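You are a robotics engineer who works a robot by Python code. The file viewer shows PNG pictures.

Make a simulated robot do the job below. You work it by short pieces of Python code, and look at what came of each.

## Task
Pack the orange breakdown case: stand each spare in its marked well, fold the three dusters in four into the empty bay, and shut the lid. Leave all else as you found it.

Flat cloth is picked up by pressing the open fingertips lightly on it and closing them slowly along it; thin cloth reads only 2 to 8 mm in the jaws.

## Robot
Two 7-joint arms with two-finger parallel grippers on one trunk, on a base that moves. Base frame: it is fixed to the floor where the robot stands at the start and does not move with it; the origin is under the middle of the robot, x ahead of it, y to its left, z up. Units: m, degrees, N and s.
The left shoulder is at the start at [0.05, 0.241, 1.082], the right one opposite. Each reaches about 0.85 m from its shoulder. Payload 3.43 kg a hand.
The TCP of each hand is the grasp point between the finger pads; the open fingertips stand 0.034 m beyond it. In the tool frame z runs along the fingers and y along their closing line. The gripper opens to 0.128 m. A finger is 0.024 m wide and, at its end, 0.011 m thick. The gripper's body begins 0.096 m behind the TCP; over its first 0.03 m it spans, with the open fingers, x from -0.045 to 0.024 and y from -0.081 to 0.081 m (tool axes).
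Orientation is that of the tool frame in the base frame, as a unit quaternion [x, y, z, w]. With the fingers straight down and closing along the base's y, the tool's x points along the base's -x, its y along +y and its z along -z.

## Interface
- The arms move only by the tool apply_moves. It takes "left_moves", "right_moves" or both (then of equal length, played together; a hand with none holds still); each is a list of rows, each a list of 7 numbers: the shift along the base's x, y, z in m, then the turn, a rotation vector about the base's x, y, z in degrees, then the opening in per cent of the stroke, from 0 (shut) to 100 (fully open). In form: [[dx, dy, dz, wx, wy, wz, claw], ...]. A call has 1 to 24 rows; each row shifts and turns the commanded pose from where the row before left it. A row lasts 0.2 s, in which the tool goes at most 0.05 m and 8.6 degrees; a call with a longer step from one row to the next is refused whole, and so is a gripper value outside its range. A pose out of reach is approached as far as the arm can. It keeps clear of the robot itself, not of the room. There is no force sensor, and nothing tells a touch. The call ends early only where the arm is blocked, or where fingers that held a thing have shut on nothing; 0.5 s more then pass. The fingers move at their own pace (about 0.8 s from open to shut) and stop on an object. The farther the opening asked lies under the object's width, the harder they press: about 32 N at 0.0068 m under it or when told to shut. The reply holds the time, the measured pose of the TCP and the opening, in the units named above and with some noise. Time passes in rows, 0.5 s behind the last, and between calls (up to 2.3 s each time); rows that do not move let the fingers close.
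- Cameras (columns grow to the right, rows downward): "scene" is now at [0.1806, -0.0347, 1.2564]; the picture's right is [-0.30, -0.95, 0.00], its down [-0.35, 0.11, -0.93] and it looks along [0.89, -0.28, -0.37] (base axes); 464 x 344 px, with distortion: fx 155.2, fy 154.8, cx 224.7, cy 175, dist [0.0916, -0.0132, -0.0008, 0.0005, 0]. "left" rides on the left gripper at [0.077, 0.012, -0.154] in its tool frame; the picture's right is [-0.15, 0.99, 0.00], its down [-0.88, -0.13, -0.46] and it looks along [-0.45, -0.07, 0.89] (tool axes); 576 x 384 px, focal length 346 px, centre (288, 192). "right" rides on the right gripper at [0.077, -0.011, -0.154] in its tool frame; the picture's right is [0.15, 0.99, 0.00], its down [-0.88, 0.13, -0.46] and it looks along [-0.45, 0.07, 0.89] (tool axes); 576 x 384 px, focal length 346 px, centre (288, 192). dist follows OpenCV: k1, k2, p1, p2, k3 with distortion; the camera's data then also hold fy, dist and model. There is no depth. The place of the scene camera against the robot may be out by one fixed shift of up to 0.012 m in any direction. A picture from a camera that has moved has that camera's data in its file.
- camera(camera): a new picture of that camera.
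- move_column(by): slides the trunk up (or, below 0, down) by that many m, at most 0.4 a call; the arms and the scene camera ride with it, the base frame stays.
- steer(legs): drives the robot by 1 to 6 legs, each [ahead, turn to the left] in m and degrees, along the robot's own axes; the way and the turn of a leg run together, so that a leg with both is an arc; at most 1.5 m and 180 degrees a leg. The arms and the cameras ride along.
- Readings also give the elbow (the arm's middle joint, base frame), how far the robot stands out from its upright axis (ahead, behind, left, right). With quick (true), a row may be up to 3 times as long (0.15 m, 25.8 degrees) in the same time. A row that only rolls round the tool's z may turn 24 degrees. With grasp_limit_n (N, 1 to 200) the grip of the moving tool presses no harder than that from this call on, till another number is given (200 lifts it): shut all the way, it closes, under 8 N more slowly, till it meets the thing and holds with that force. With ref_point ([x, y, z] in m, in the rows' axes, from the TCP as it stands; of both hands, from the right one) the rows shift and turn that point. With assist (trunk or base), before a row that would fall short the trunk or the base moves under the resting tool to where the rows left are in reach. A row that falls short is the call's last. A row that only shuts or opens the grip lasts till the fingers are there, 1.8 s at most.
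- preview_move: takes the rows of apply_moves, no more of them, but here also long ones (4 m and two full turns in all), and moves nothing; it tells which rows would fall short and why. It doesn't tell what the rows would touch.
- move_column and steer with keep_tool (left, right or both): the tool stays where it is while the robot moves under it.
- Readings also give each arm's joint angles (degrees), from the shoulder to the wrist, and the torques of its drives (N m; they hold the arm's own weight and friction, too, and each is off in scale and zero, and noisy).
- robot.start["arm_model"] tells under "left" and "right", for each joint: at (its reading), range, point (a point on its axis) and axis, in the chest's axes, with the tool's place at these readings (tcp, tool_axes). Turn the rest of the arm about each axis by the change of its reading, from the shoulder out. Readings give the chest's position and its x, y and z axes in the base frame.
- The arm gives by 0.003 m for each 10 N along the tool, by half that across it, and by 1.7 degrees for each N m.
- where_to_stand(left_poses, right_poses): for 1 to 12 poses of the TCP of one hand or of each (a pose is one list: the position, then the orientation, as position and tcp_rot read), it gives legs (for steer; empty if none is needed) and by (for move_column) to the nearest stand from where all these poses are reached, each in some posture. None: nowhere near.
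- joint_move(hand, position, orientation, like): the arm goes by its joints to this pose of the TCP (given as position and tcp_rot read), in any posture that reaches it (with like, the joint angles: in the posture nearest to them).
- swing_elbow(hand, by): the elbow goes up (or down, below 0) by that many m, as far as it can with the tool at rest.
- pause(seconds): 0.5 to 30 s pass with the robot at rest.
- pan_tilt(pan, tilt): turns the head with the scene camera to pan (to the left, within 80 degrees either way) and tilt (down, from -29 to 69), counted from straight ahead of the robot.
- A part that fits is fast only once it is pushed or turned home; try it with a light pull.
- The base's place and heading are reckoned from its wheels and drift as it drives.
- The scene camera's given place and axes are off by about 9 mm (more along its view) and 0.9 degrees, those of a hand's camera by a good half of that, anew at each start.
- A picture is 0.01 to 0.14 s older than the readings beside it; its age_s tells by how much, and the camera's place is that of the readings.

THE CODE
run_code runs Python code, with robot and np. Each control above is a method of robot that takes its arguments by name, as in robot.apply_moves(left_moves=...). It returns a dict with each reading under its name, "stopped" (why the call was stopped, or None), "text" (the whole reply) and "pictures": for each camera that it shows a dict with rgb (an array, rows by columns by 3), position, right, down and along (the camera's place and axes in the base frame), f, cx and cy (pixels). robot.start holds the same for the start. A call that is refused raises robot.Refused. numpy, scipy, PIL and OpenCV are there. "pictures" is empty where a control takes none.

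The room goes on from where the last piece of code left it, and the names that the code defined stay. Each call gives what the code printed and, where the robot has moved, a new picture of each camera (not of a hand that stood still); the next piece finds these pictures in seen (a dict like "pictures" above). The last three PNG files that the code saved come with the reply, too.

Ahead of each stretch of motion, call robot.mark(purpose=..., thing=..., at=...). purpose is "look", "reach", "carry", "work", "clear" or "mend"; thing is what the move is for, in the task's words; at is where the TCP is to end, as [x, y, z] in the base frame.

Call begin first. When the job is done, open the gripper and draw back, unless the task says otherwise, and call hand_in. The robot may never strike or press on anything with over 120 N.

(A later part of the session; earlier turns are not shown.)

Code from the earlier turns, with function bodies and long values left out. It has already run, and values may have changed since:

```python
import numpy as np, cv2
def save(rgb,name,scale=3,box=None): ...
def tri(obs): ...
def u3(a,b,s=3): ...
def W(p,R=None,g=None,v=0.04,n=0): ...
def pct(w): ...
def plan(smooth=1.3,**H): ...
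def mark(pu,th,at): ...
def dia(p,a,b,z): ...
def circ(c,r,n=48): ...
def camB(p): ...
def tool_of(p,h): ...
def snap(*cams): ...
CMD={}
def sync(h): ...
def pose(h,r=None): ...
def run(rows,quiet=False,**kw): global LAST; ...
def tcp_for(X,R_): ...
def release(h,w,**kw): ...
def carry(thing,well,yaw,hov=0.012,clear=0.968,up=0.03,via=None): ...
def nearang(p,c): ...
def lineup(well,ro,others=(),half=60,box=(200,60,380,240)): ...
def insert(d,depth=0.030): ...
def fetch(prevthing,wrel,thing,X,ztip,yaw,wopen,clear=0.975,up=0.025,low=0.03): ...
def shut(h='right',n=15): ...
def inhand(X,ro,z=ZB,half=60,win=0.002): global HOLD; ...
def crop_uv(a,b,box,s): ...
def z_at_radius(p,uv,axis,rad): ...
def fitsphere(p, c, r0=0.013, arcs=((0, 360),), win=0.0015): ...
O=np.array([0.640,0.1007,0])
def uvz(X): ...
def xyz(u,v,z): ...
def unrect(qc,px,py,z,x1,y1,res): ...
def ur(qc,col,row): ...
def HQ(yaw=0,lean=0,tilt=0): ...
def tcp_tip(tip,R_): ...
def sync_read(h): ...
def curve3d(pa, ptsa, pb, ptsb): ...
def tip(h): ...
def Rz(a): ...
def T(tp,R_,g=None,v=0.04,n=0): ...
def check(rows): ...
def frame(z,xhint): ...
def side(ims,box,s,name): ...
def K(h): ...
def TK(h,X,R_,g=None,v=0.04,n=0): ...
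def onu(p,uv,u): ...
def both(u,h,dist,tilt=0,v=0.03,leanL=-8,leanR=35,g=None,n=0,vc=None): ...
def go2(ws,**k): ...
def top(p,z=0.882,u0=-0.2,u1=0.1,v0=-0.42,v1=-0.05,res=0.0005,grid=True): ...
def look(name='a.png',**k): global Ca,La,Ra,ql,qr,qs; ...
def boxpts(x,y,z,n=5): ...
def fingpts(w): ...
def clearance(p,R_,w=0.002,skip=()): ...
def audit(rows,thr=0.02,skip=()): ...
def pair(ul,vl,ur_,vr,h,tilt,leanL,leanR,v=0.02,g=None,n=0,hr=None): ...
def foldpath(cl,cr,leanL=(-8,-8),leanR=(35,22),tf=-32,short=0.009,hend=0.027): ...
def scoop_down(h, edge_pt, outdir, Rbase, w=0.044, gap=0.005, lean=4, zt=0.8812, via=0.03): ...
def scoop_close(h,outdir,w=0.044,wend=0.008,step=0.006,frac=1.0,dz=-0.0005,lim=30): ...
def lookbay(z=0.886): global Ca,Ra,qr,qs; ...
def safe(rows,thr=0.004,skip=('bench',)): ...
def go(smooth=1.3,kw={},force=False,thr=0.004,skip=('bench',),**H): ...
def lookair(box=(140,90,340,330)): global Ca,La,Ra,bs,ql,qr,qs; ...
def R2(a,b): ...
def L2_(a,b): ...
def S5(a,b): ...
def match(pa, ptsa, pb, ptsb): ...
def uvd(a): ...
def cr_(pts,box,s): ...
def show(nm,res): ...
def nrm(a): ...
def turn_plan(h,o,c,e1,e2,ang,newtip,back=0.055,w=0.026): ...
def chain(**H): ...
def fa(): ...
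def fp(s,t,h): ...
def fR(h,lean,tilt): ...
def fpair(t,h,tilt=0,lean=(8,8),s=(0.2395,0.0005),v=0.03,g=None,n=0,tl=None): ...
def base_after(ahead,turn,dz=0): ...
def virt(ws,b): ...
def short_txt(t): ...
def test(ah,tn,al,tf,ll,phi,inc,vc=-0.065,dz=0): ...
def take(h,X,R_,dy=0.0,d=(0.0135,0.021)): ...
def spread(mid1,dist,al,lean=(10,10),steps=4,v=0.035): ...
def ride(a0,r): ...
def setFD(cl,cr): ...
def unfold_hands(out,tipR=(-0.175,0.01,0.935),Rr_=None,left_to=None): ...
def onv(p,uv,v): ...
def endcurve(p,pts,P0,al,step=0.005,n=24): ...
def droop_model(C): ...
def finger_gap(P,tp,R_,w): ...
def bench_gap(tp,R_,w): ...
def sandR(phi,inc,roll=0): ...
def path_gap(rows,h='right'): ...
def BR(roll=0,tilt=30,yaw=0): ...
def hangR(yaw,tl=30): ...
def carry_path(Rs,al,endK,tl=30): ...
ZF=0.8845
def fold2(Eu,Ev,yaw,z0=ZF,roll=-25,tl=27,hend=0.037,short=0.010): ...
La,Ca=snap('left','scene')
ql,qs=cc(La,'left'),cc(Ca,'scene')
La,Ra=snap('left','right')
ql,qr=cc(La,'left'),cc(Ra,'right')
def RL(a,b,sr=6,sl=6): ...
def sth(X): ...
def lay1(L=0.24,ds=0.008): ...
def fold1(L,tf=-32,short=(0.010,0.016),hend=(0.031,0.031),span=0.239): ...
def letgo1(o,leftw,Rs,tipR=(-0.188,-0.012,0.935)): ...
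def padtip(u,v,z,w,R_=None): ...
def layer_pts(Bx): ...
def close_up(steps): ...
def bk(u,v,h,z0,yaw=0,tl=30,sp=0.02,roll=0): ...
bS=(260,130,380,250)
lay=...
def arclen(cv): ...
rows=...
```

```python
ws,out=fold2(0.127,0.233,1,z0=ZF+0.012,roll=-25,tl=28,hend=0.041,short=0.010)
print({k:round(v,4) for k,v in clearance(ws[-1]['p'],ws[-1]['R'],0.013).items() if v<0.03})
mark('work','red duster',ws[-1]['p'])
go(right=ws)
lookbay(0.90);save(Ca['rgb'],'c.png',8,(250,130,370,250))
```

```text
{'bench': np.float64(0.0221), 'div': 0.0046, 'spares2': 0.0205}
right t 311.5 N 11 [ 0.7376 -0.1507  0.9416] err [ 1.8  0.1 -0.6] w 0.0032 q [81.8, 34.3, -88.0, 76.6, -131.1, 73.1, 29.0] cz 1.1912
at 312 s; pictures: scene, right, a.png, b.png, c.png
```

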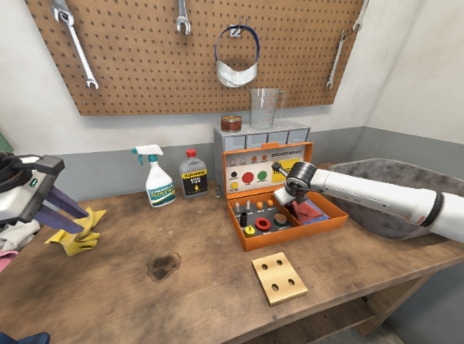

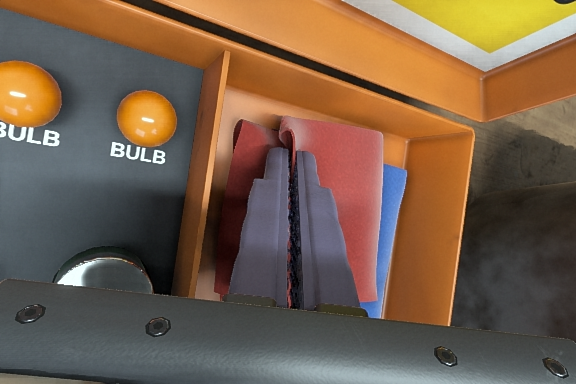

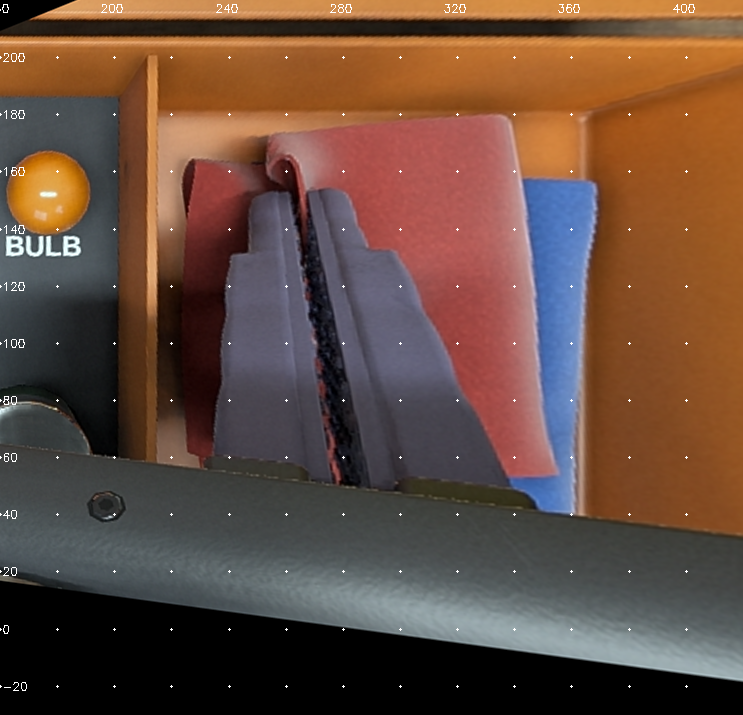

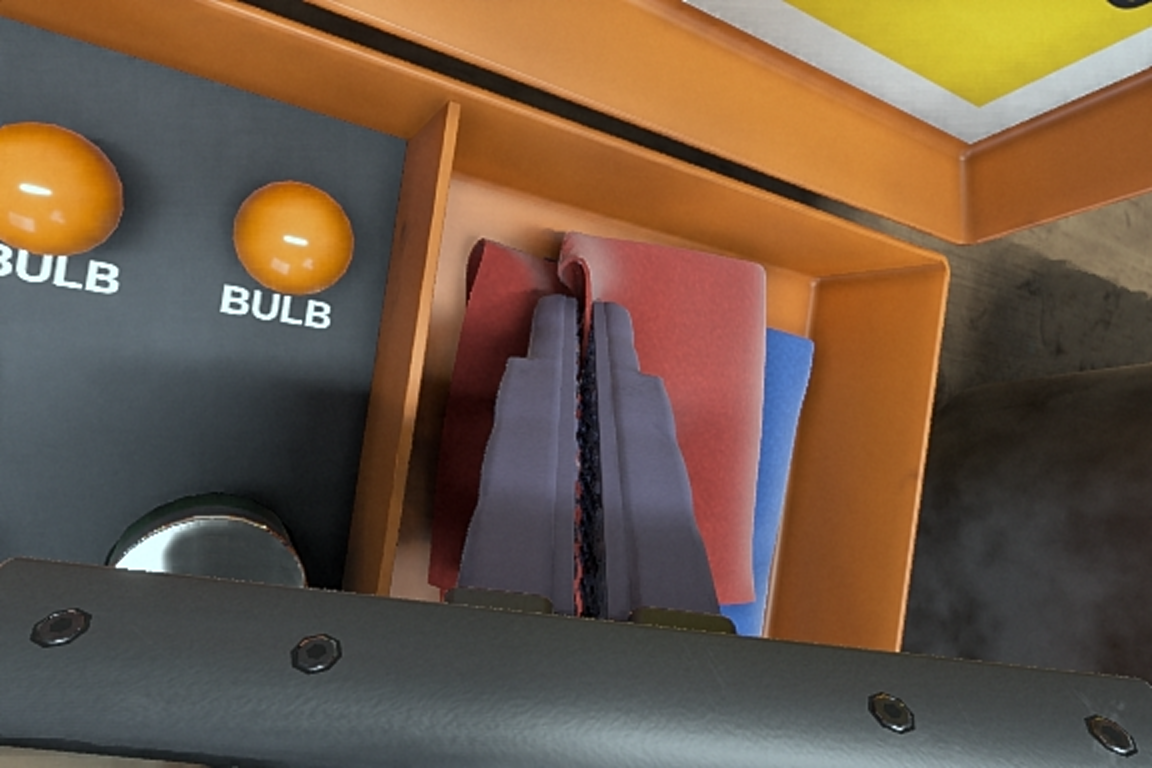

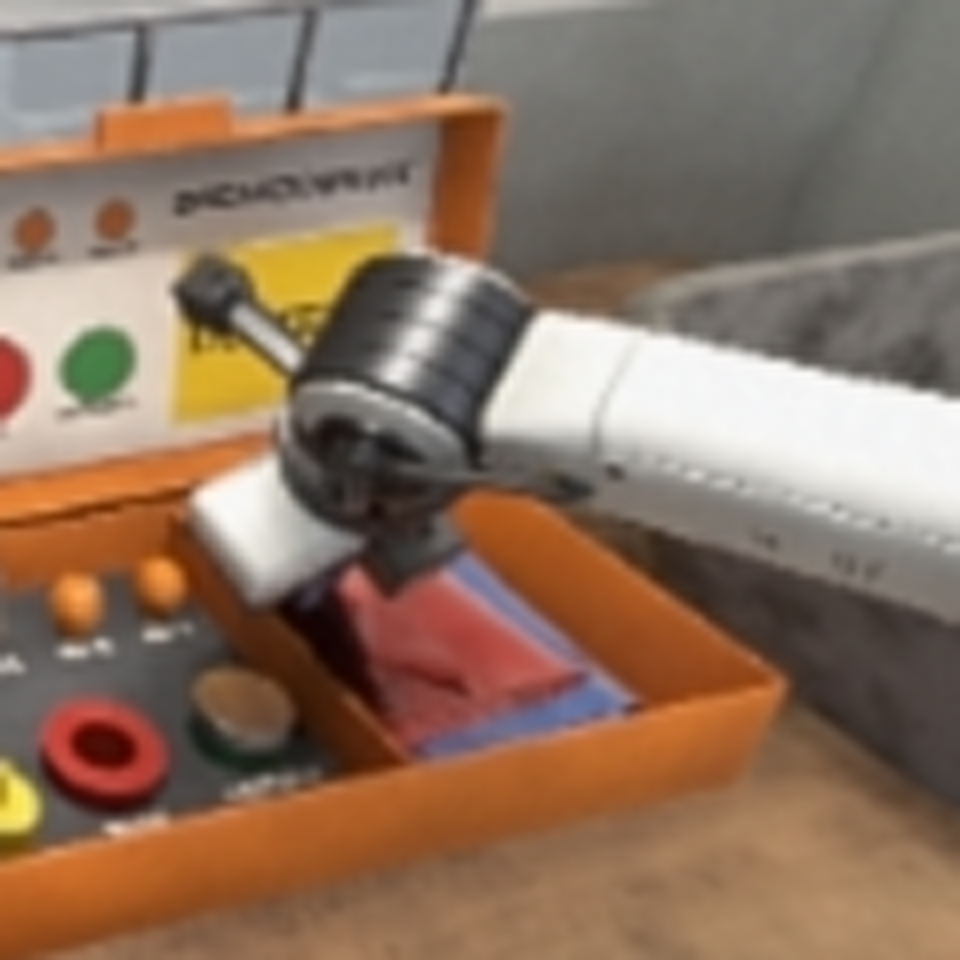

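```python
mark('clear','red duster',xyz(0.02,0.22,1.07))
release('right',0.013)
out=[W(CMD['right'][0]+uvd([-0.004,-0.016,0.032]),None,None,0.016)]
rows=plan(right=out+[T(xyz(0.02,0.22,1.05),BR(-8,25,15),v=0.03)]);audit(rows,0.02)
go(right=out+[T(xyz(0.02,0.22,1.05),BR(-8,25,15),v=0.03)],thr=0.003)
lookbay(0.902);save(Ca['rgb'],'c.png',8,(250,130,370,250))
```

```text
right 9 {'div': (0.0053, 0)}
right t 314.5 N 9 [ 0.6254 -0.1181  1.079 ] err [ 1.8  0.2 -1.5] w 0.013 q [91.0, 55.4, -73.2, 99.7, -100.6, 85.0, 13.6] cz 1.1912
at 315 s; pictures: scene, right, a.png, b.png, c.png
```

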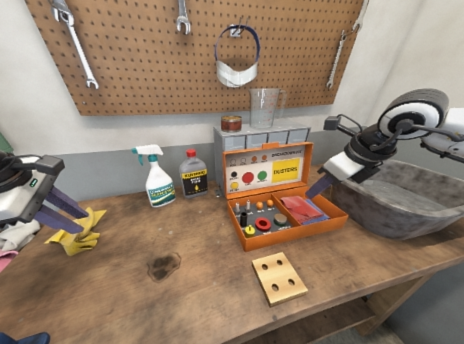

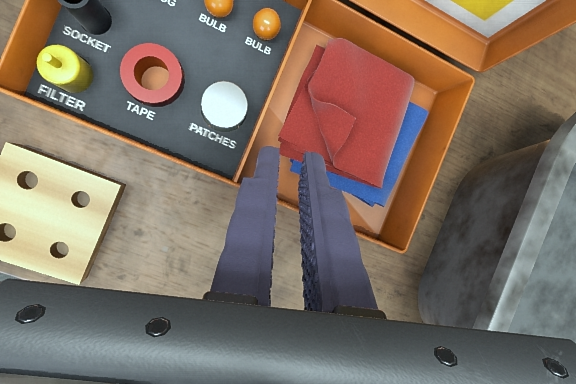

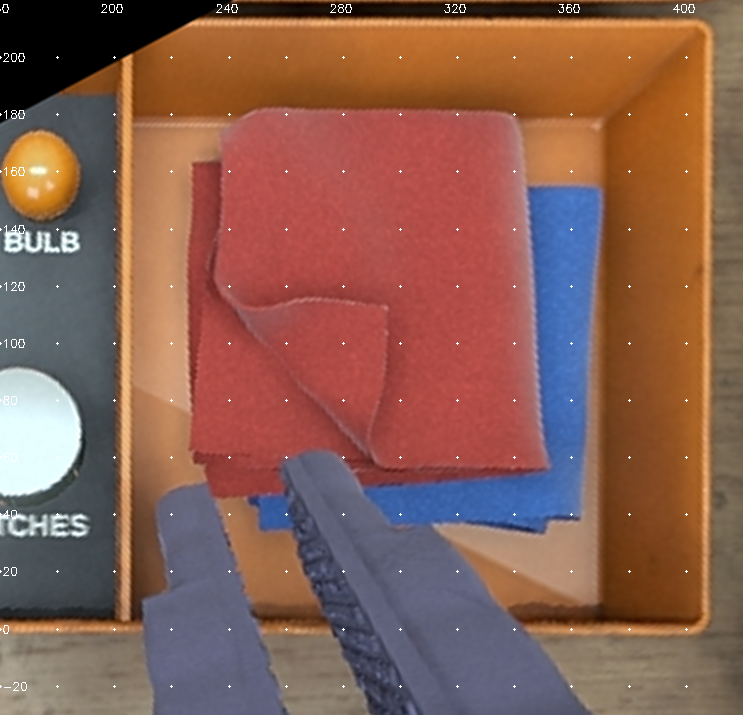

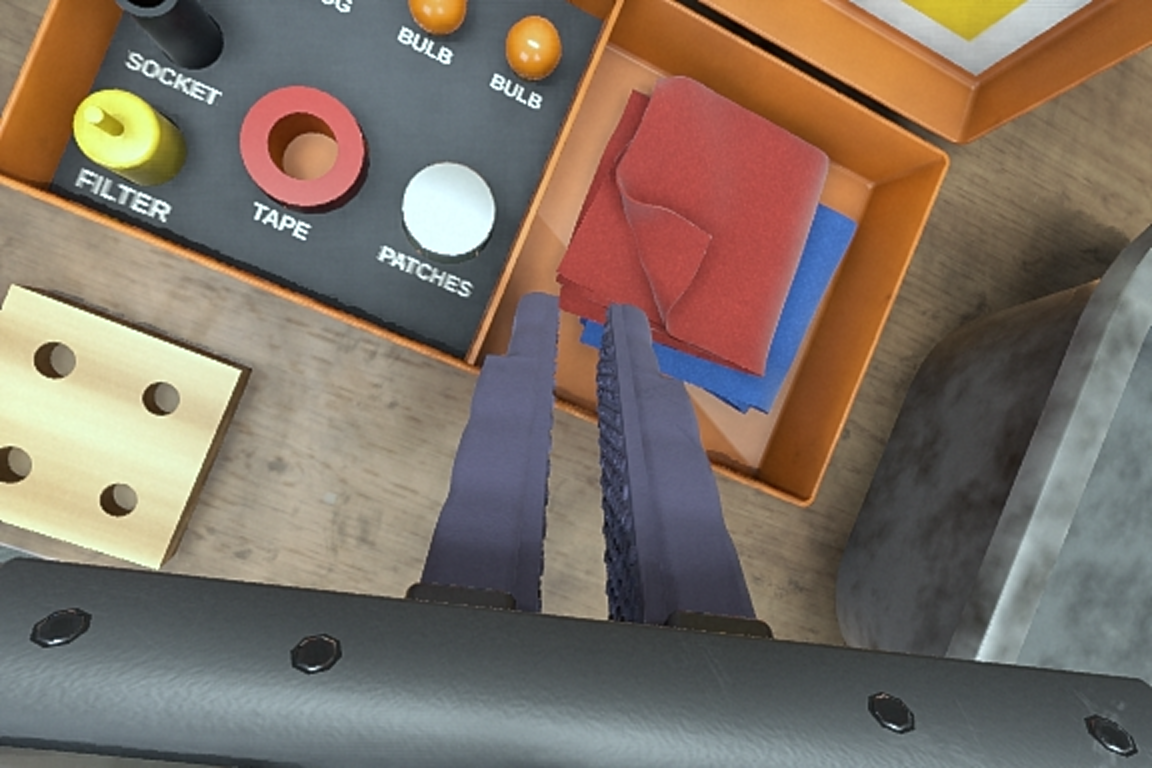

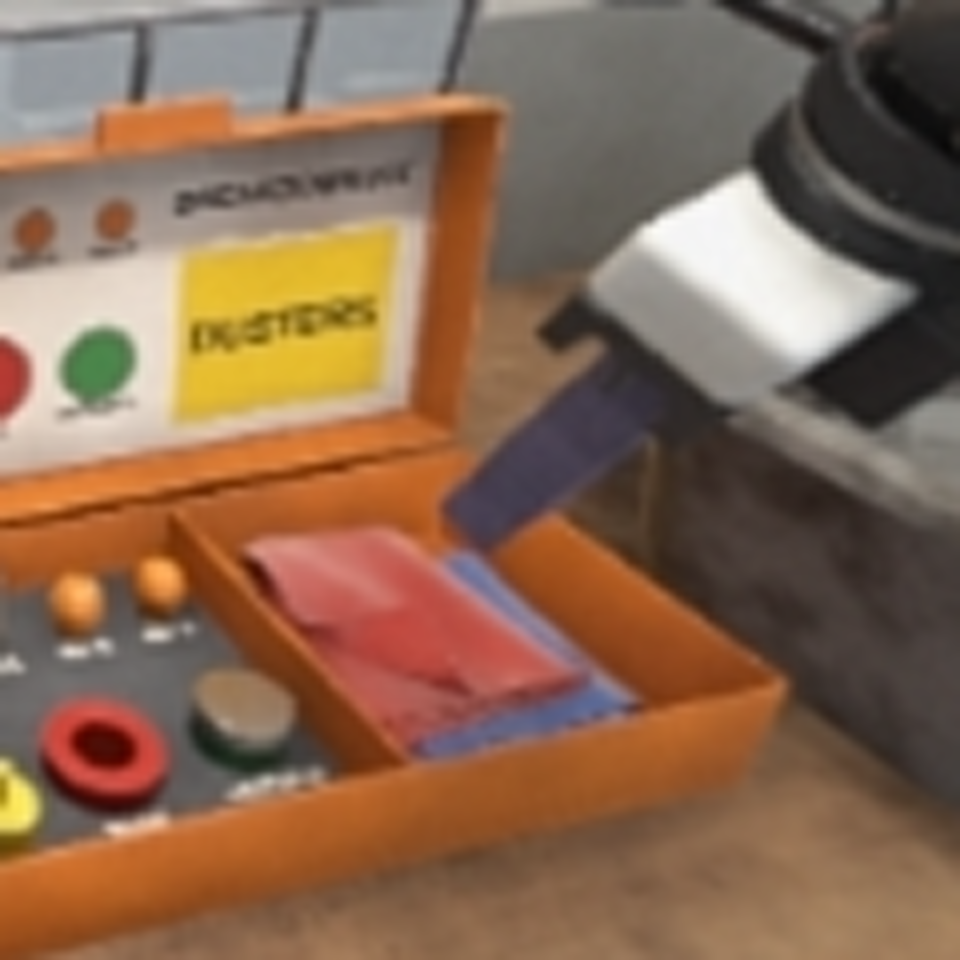

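```python
qrB=qr
sd=nrm(uvd([-0.67,-0.74,0]))
def sweepR(tl=16,side=1): return frame(-sd*np.sin(np.radians(tl))+[0,0,-np.cos(np.radians(tl))],side*np.cross([0,0,1],sd))
for side in (1,-1):
    R_=sweepR(16,side);print(side,uvz(O+R_.apply([1,0,0])))
    wr=[T(xyz(0.125,0.31,0.925),R_,0),T(xyz(0.125,0.31,0.903),R_),T(xyz(0.07,0.255,0.903),R_)]
    rows=plan(right=wr);print(short_txt(check(rows)));audit(rows,0.04)
```

```text
1 [-0.7413  0.6712  0.    ]
every row is in reach
right 24 {'bench': (0.0197, 23), 'front': (0.0331, 23), 'div': (0.0157, 23), 'spares2': (0.0322, 23), 'lid': (0.0302, 20)}
-1 [ 0.7413 -0.6712  0.    ]
every row is in reach
right 9 {'bench': (0.0197, 8), 'front': (0.0331, 8), 'div': (0.0157, 8), 'spares2': (0.0322, 8), 'lid': (0.0246, 5)}
at 315 s; pictures: scene
```

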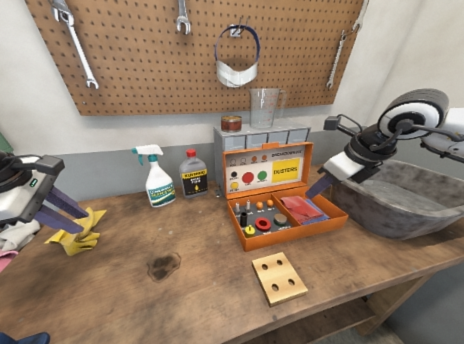

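```python
Rw=sweepR(16,-1)
mark('mend','red duster',tcp_tip(xyz(0.125,0.31,0.905),Rw))
go(right=[T(xyz(0.124,0.309,0.93),Rw,0)])
lookbay(0.902);save(Ra['rgb'],'b.png',4,(130,60,410,300));save(qrB['rgb'],'c.png',6,(260,20,440,220))
```

```text
right t 316.2 N 6 [ 0.7291 -0.2117  0.9617] err [ 1.4 -0.3 -1. ] w 0.0 q [88.3, 24.2, -85.6, 38.8, -106.1, 80.8, -39.8] cz 1.1914
at 316 s; pictures: scene, right, a.png, b.png, c.png
```

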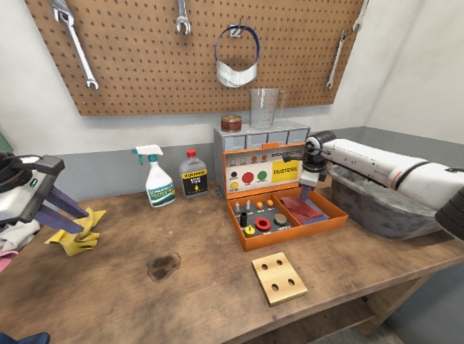

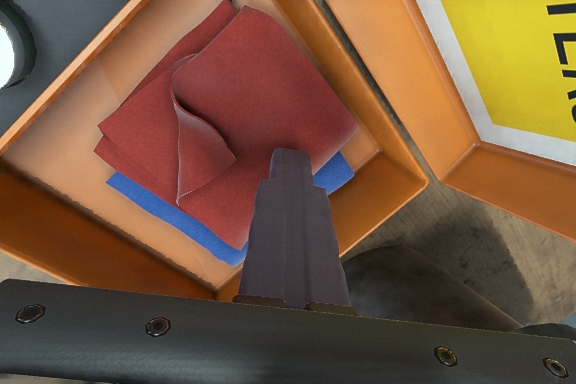

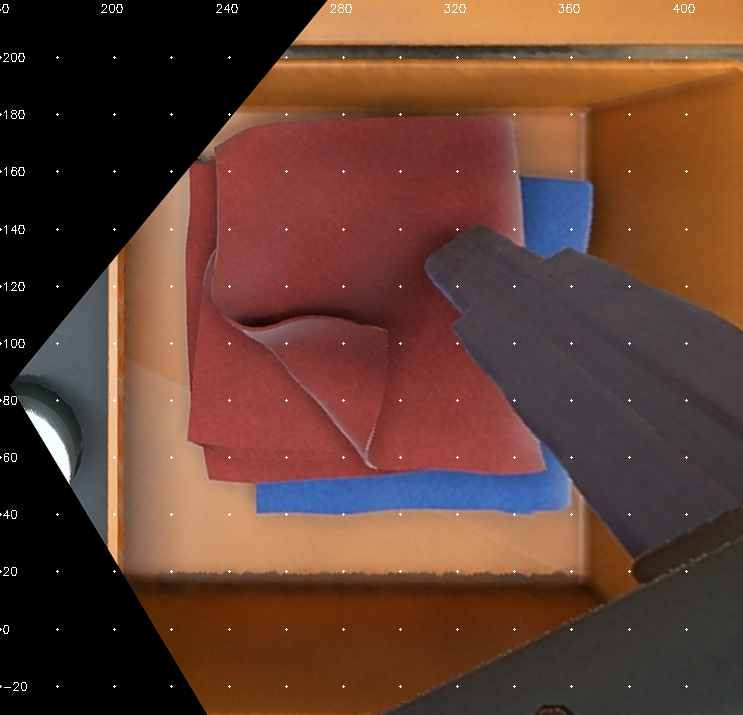

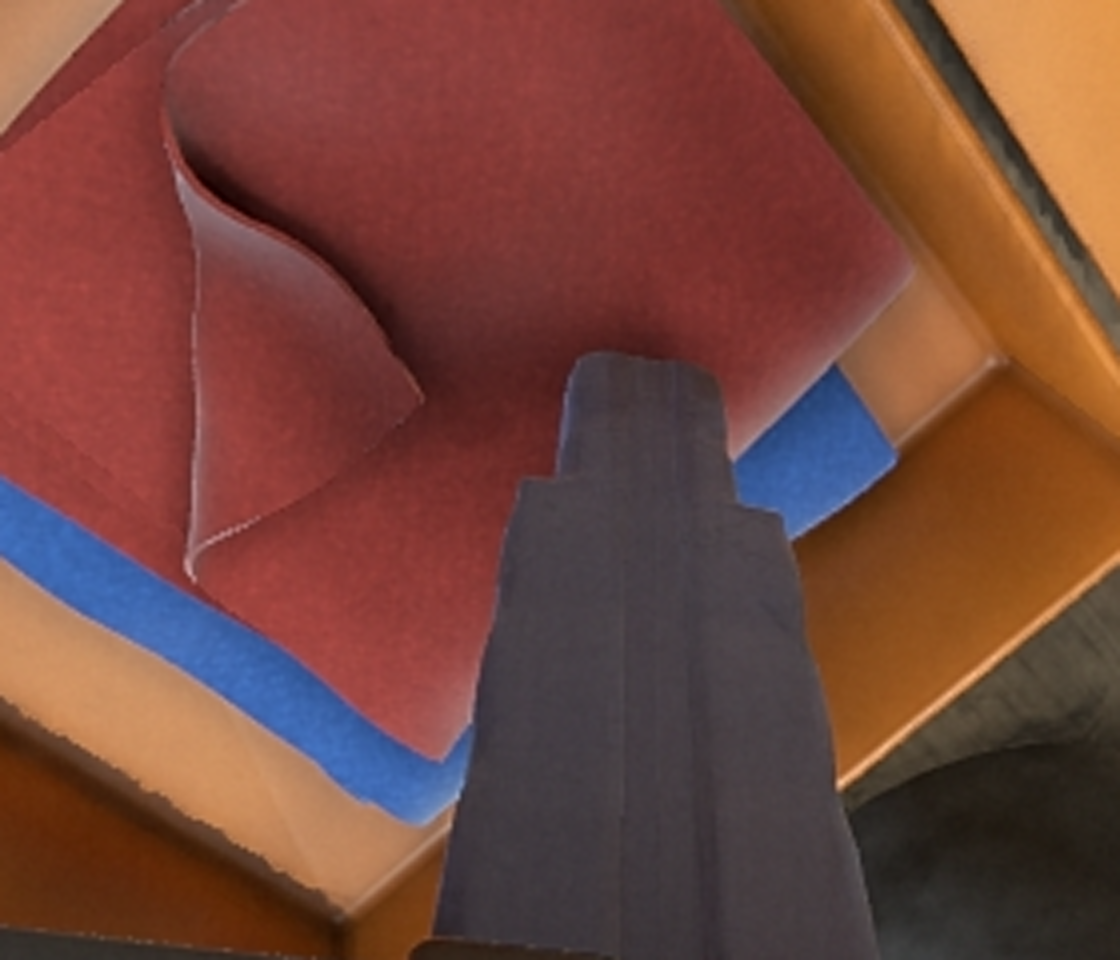

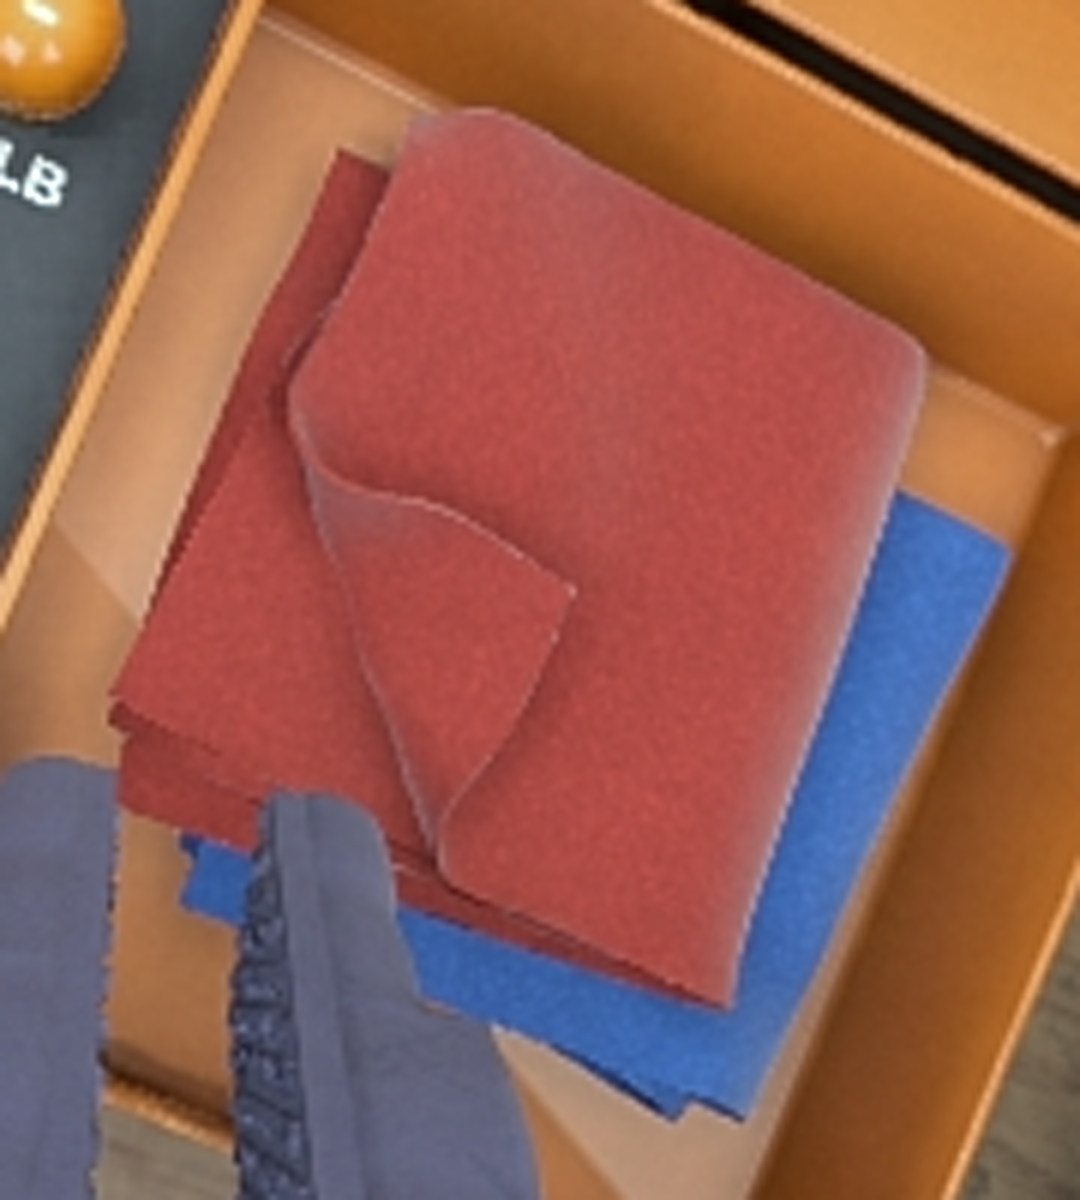

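```python
bA=(130,60,410,300);bB=(260,20,440,220)
def AB(n,a,b): X,e=tri([(qr,*crop_uv(*a,bA,4)),(qrB,*crop_uv(*b,bB,6))]);print(n,np.round(uvz(X),4),round(e[0]*1000,1));return X
tipD=AB('tip',(423,398),(576,590));AB('floor',(1000,360),(1048,438));AB('red nr',(440,762),(730,1008));AB('blue fr',(896,458),(1012,552));AB('foldnear',(193,580),(445,880));AB('foldnear top',(195,548),(437,838));AB('foldfar',(175,165),(315,470))
for X,e in curve3d(qr,cr_([(423,398),(385,340),(335,270),(280,235),(215,205),(178,165),(163,100)],bA,4),qrB,np.array(cr_([(576,590),(520,555),(440,508),(370,492),(325,475),(295,430),(292,385),(320,330)],bB,6))): print(uvz(X),round(e*1000,1))
from scipy.ndimage import gaussian_filter
def tex(p,z,u,v,r=0.012):
    g=top(p,z,u-r,u+r,v-r,v+r,0.0003,grid=False).astype(float).sum(2);g=gaussian_filter(g,1.2)-gaussian_filter(g,7);return g[:78,:78]
zz=np.arange(0.888,0.925,0.0005)
for u,v in ((0.125,0.29),(0.135,0.27),(0.09,0.31),(0.09,0.28),(0.075,0.25),(0.15,0.30),(0.075,0.325)):
    sc=[np.corrcoef(tex(qr,z,u,v).ravel(),tex(qrB,z,u,v).ravel())[0,1] for z in zz];print(u,v,zz[np.argmax(sc)].round(4),round(max(sc),2))
```

```text
tip [0.1078 0.2896 0.9177] 0.9
floor [0.1842 0.3775 0.8853] 0.0
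red nr [0.056  0.3512 0.9026] 0.6
blue fr [0.1569 0.3737 0.8939] 1.0
foldnear [0.0564 0.2921 0.9026] 0.9
foldnear top [0.0622 0.2872 0.9052] 0.8
foldfar [0.1078 0.2419 0.9158] 0.1
[0.1079 0.2881 0.9188] 0.0
[0.1099 0.2788 0.9159] 0.1
[0.1118 0.267  0.9131] 0.1
[0.1102 0.258  0.9141] 0.0
[0.1078 0.2485 0.9172] 0.0
[0.1083 0.2418 0.9173] 0.0
[0.1135 0.2348 0.9188] 0.0
0.125 0.29 0.911 0.11
0.135 0.27 0.889 0.07
0.09 0.31 0.9055 0.15
0.09 0.28 0.902 0.42
0.075 0.25 0.8975 0.35
0.15 0.3 0.8925 0.11
0.075 0.325 0.889 0.09
at 316 s; pictures: none, as the robot has not moved
```

```python
yb=Rw.apply([0,1,0]);yb=yb*np.sign(-yb@sd)
pc=xyz(0.0998,0.2807,0.9085);po=pc+0.007*yb
wr=[T(po+[0,0,0.014],Rw,pct(0.022),v=0.01,n=3),T(po,Rw,v=0.007)]
arc=[T(xyz(0.093,0.273,0.926),Rw,v=0.012),T(xyz(0.078,0.258,0.925),Rw,v=0.012),T(xyz(0.066,0.247,0.910),Rw,v=0.012)]
print({k:round(v,4) for k,v in clearance(arc[-1]['p'],Rw,0.013).items() if v<0.03})
go(right=wr)
lookbay(0.905);save(Ra['rgb'],'b.png',4,(130,60,410,300))
```

```text
{'bench': np.float64(0.0249), 'front': 0.0273, 'div': 0.0083, 'spares2': 0.0248}
right t 317.8 N 7 [ 0.712  -0.1863  0.9417] err [ 1.6 -0.  -1.4] w 0.0221 q [86.1, 29.7, -86.5, 53.4, -107.4, 81.0, -30.4] cz 1.1914
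at 318 s; pictures: scene, right, a.png, c.png, b.png
```

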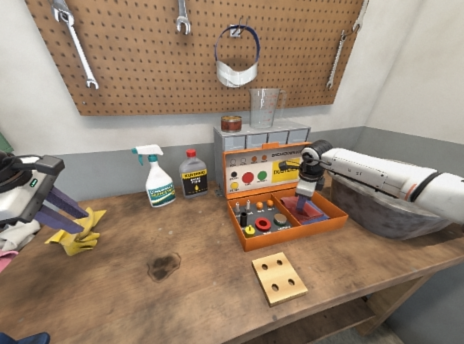

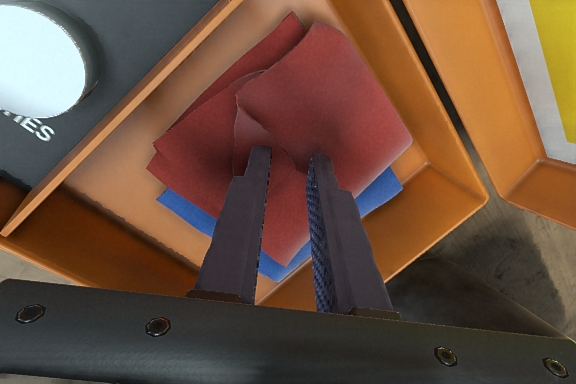

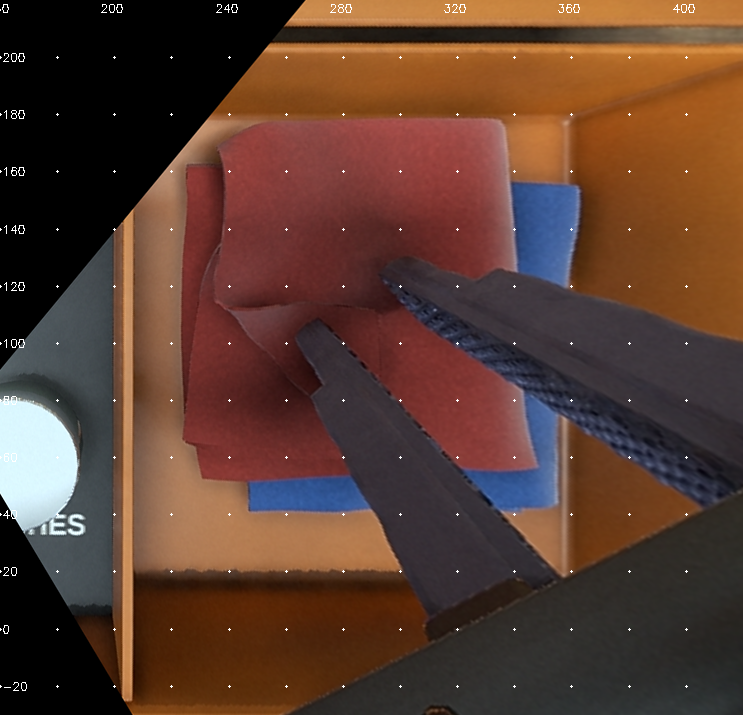

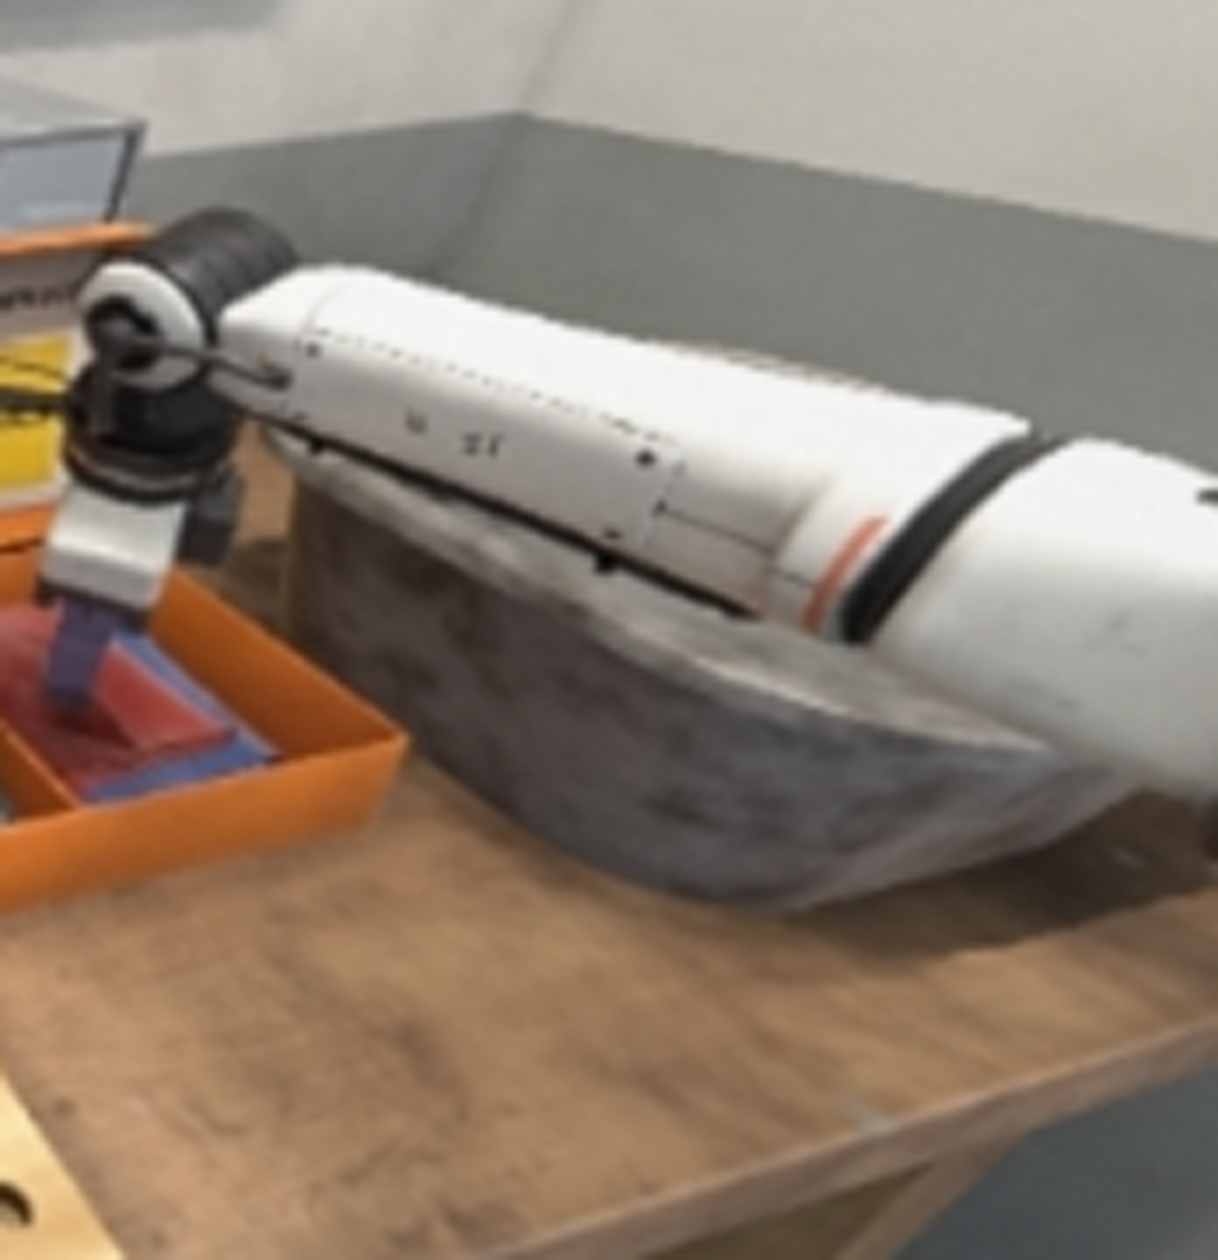

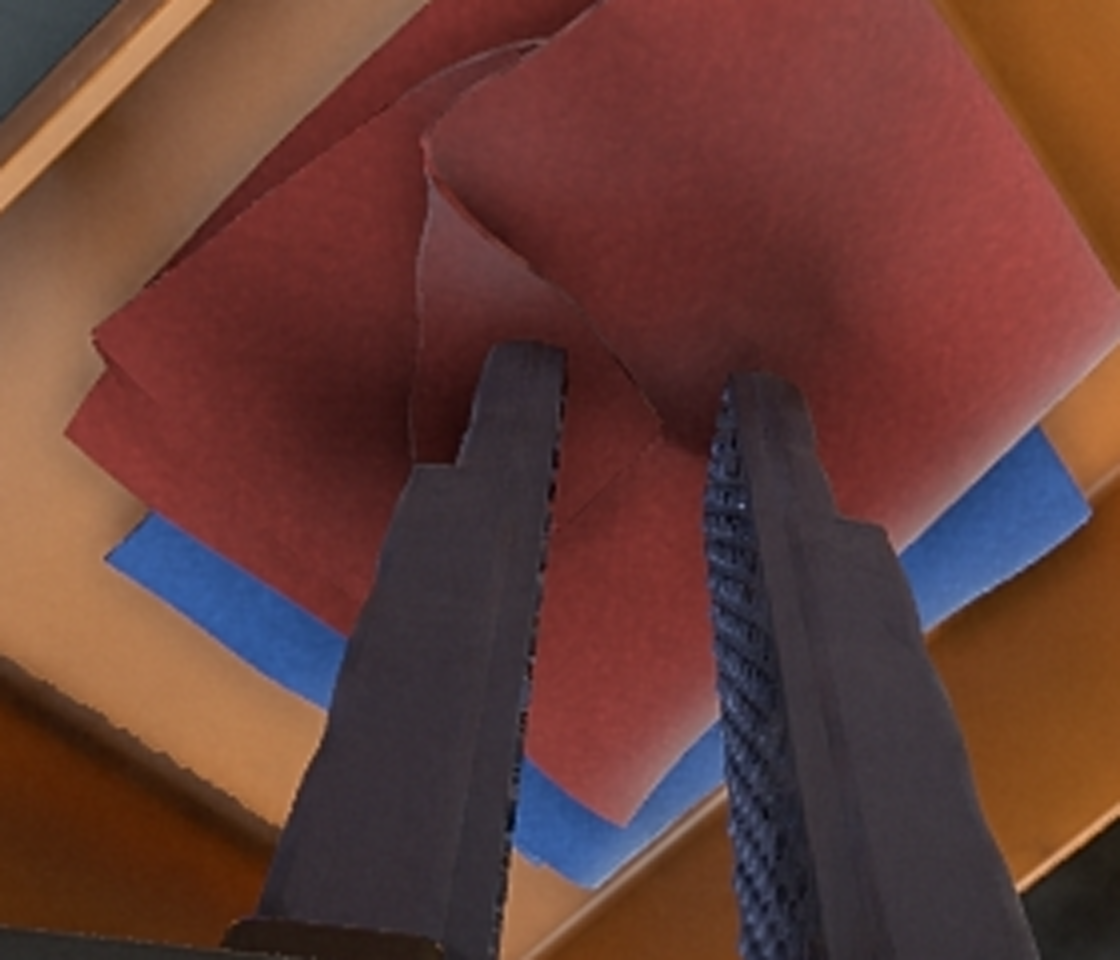

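```python
qrC=qr
Rw=sweepR(6,-1);yb=Rw.apply([0,1,0]);yb=yb*np.sign(-yb@sd)
po=xyz(0.104,0.2855,0.9095)
go(right=[T(po,Rw,v=0.01)])
lookbay(0.905);save(Ra['rgb'],'b.png',8,(220,90,360,220));save(qrC['rgb'],'c.png',8,(220,90,360,220))
```

```text
right t 318.8 N 3 [ 0.715  -0.1903  0.9424] err [ 1.5  0.4 -0.9] w 0.0221 q [87.1, 19.0, -83.6, 27.2, -100.3, 85.8, -47.1] cz 1.1914
at 319 s; pictures: scene, right, a.png, b.png, c.png
```

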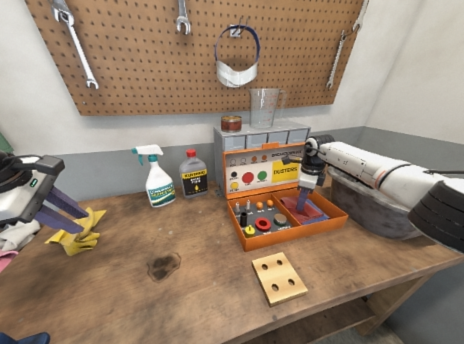

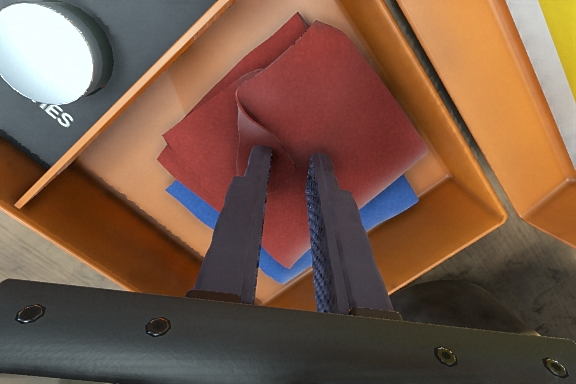

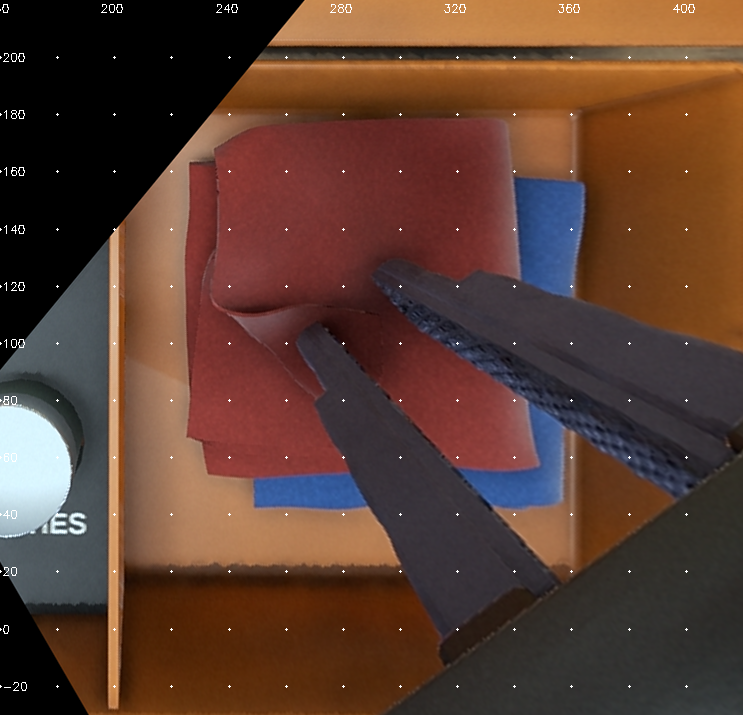

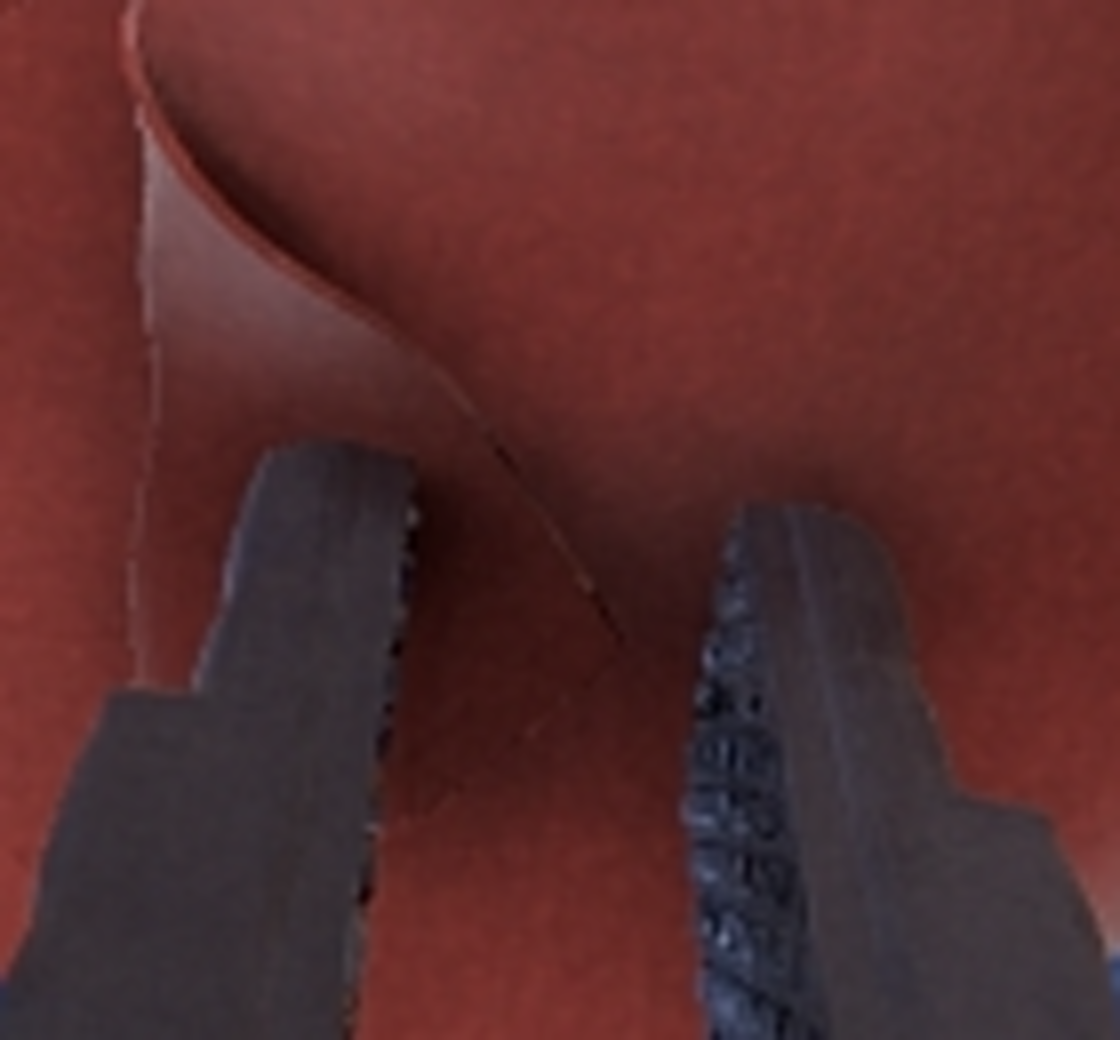

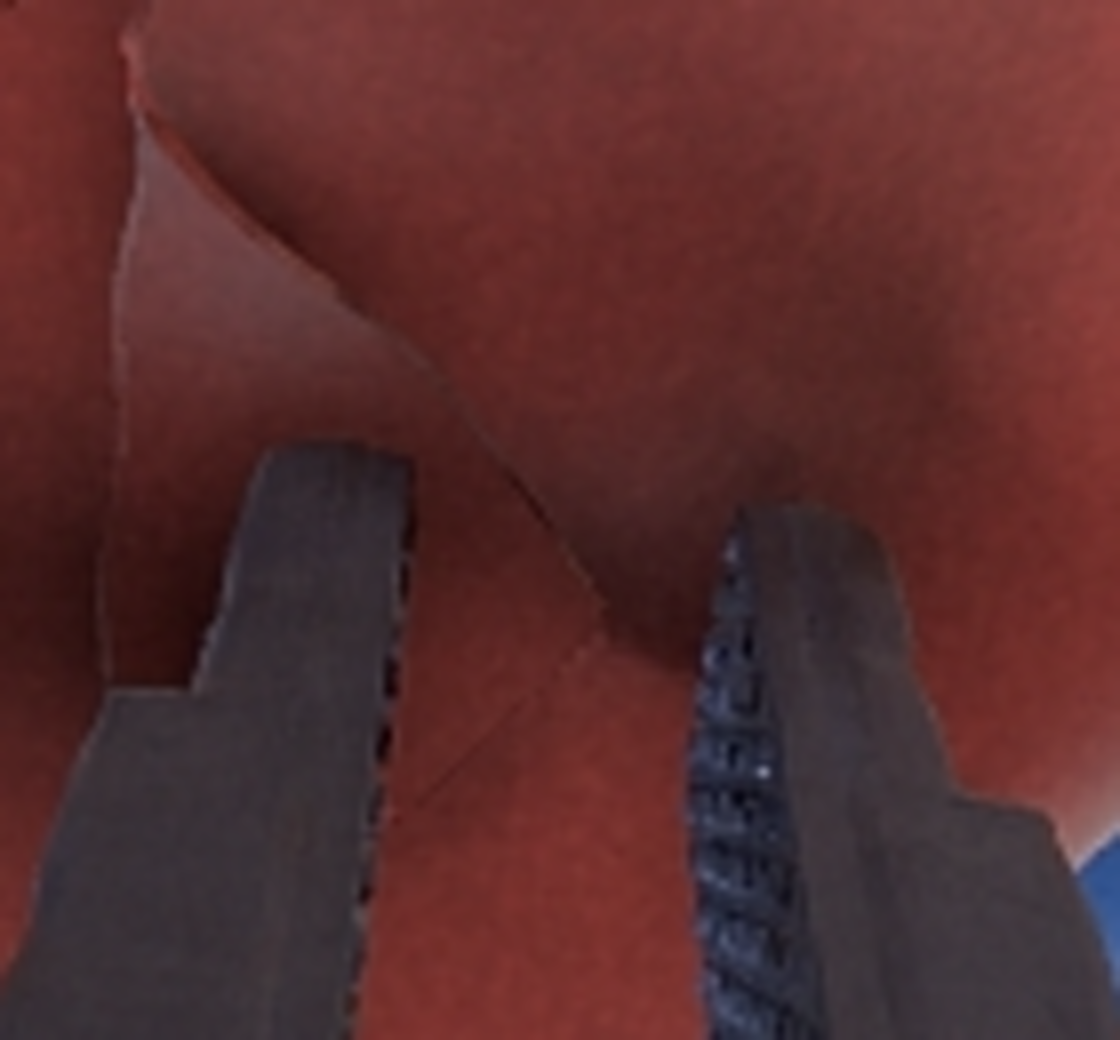

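```python
X,e=tri([(qr,*crop_uv(625,645,(220,90,360,220),8)),(qrC,*crop_uv(607,618,(220,90,360,220),8))]);print(uvz(X),e)
dz=np.array([0,0,-1.0])
rows=[[*map(float,dz*0.0022),0,0,0,pct(0.022)],[*map(float,dz*0.0005),0,0,0,pct(0.017)],[*map(float,-yb*0.002+dz*0.0004),0,0,0,pct(0.0125)],[*map(float,-yb*0.002),0,0,0,0],[*map(float,-yb*0.003),0,0,0,0],[0,0,0,0,0,0,0]]
run({'right':rows},grasp_limit_n=30)
lookbay(0.905);save(Ra['rgb'],'b.png',6,(190,50,380,230));print(uvz(tip('right')))
```

```text
[0.1107 0.2919 0.906 ] [0.0007039050959856049, 0.0007039050959855515]
right t 320.5 N 6 [ 0.711  -0.1857  0.9385] err [ 1.6 -0.6 -1. ] w 0.0 q [86.5, 21.4, -83.8, 32.8, -100.5, 85.8, -43.8] cz 1.1914
[0.0993 0.2803 0.9057]
at 321 s; pictures: scene, right, a.png, c.png, b.png
```

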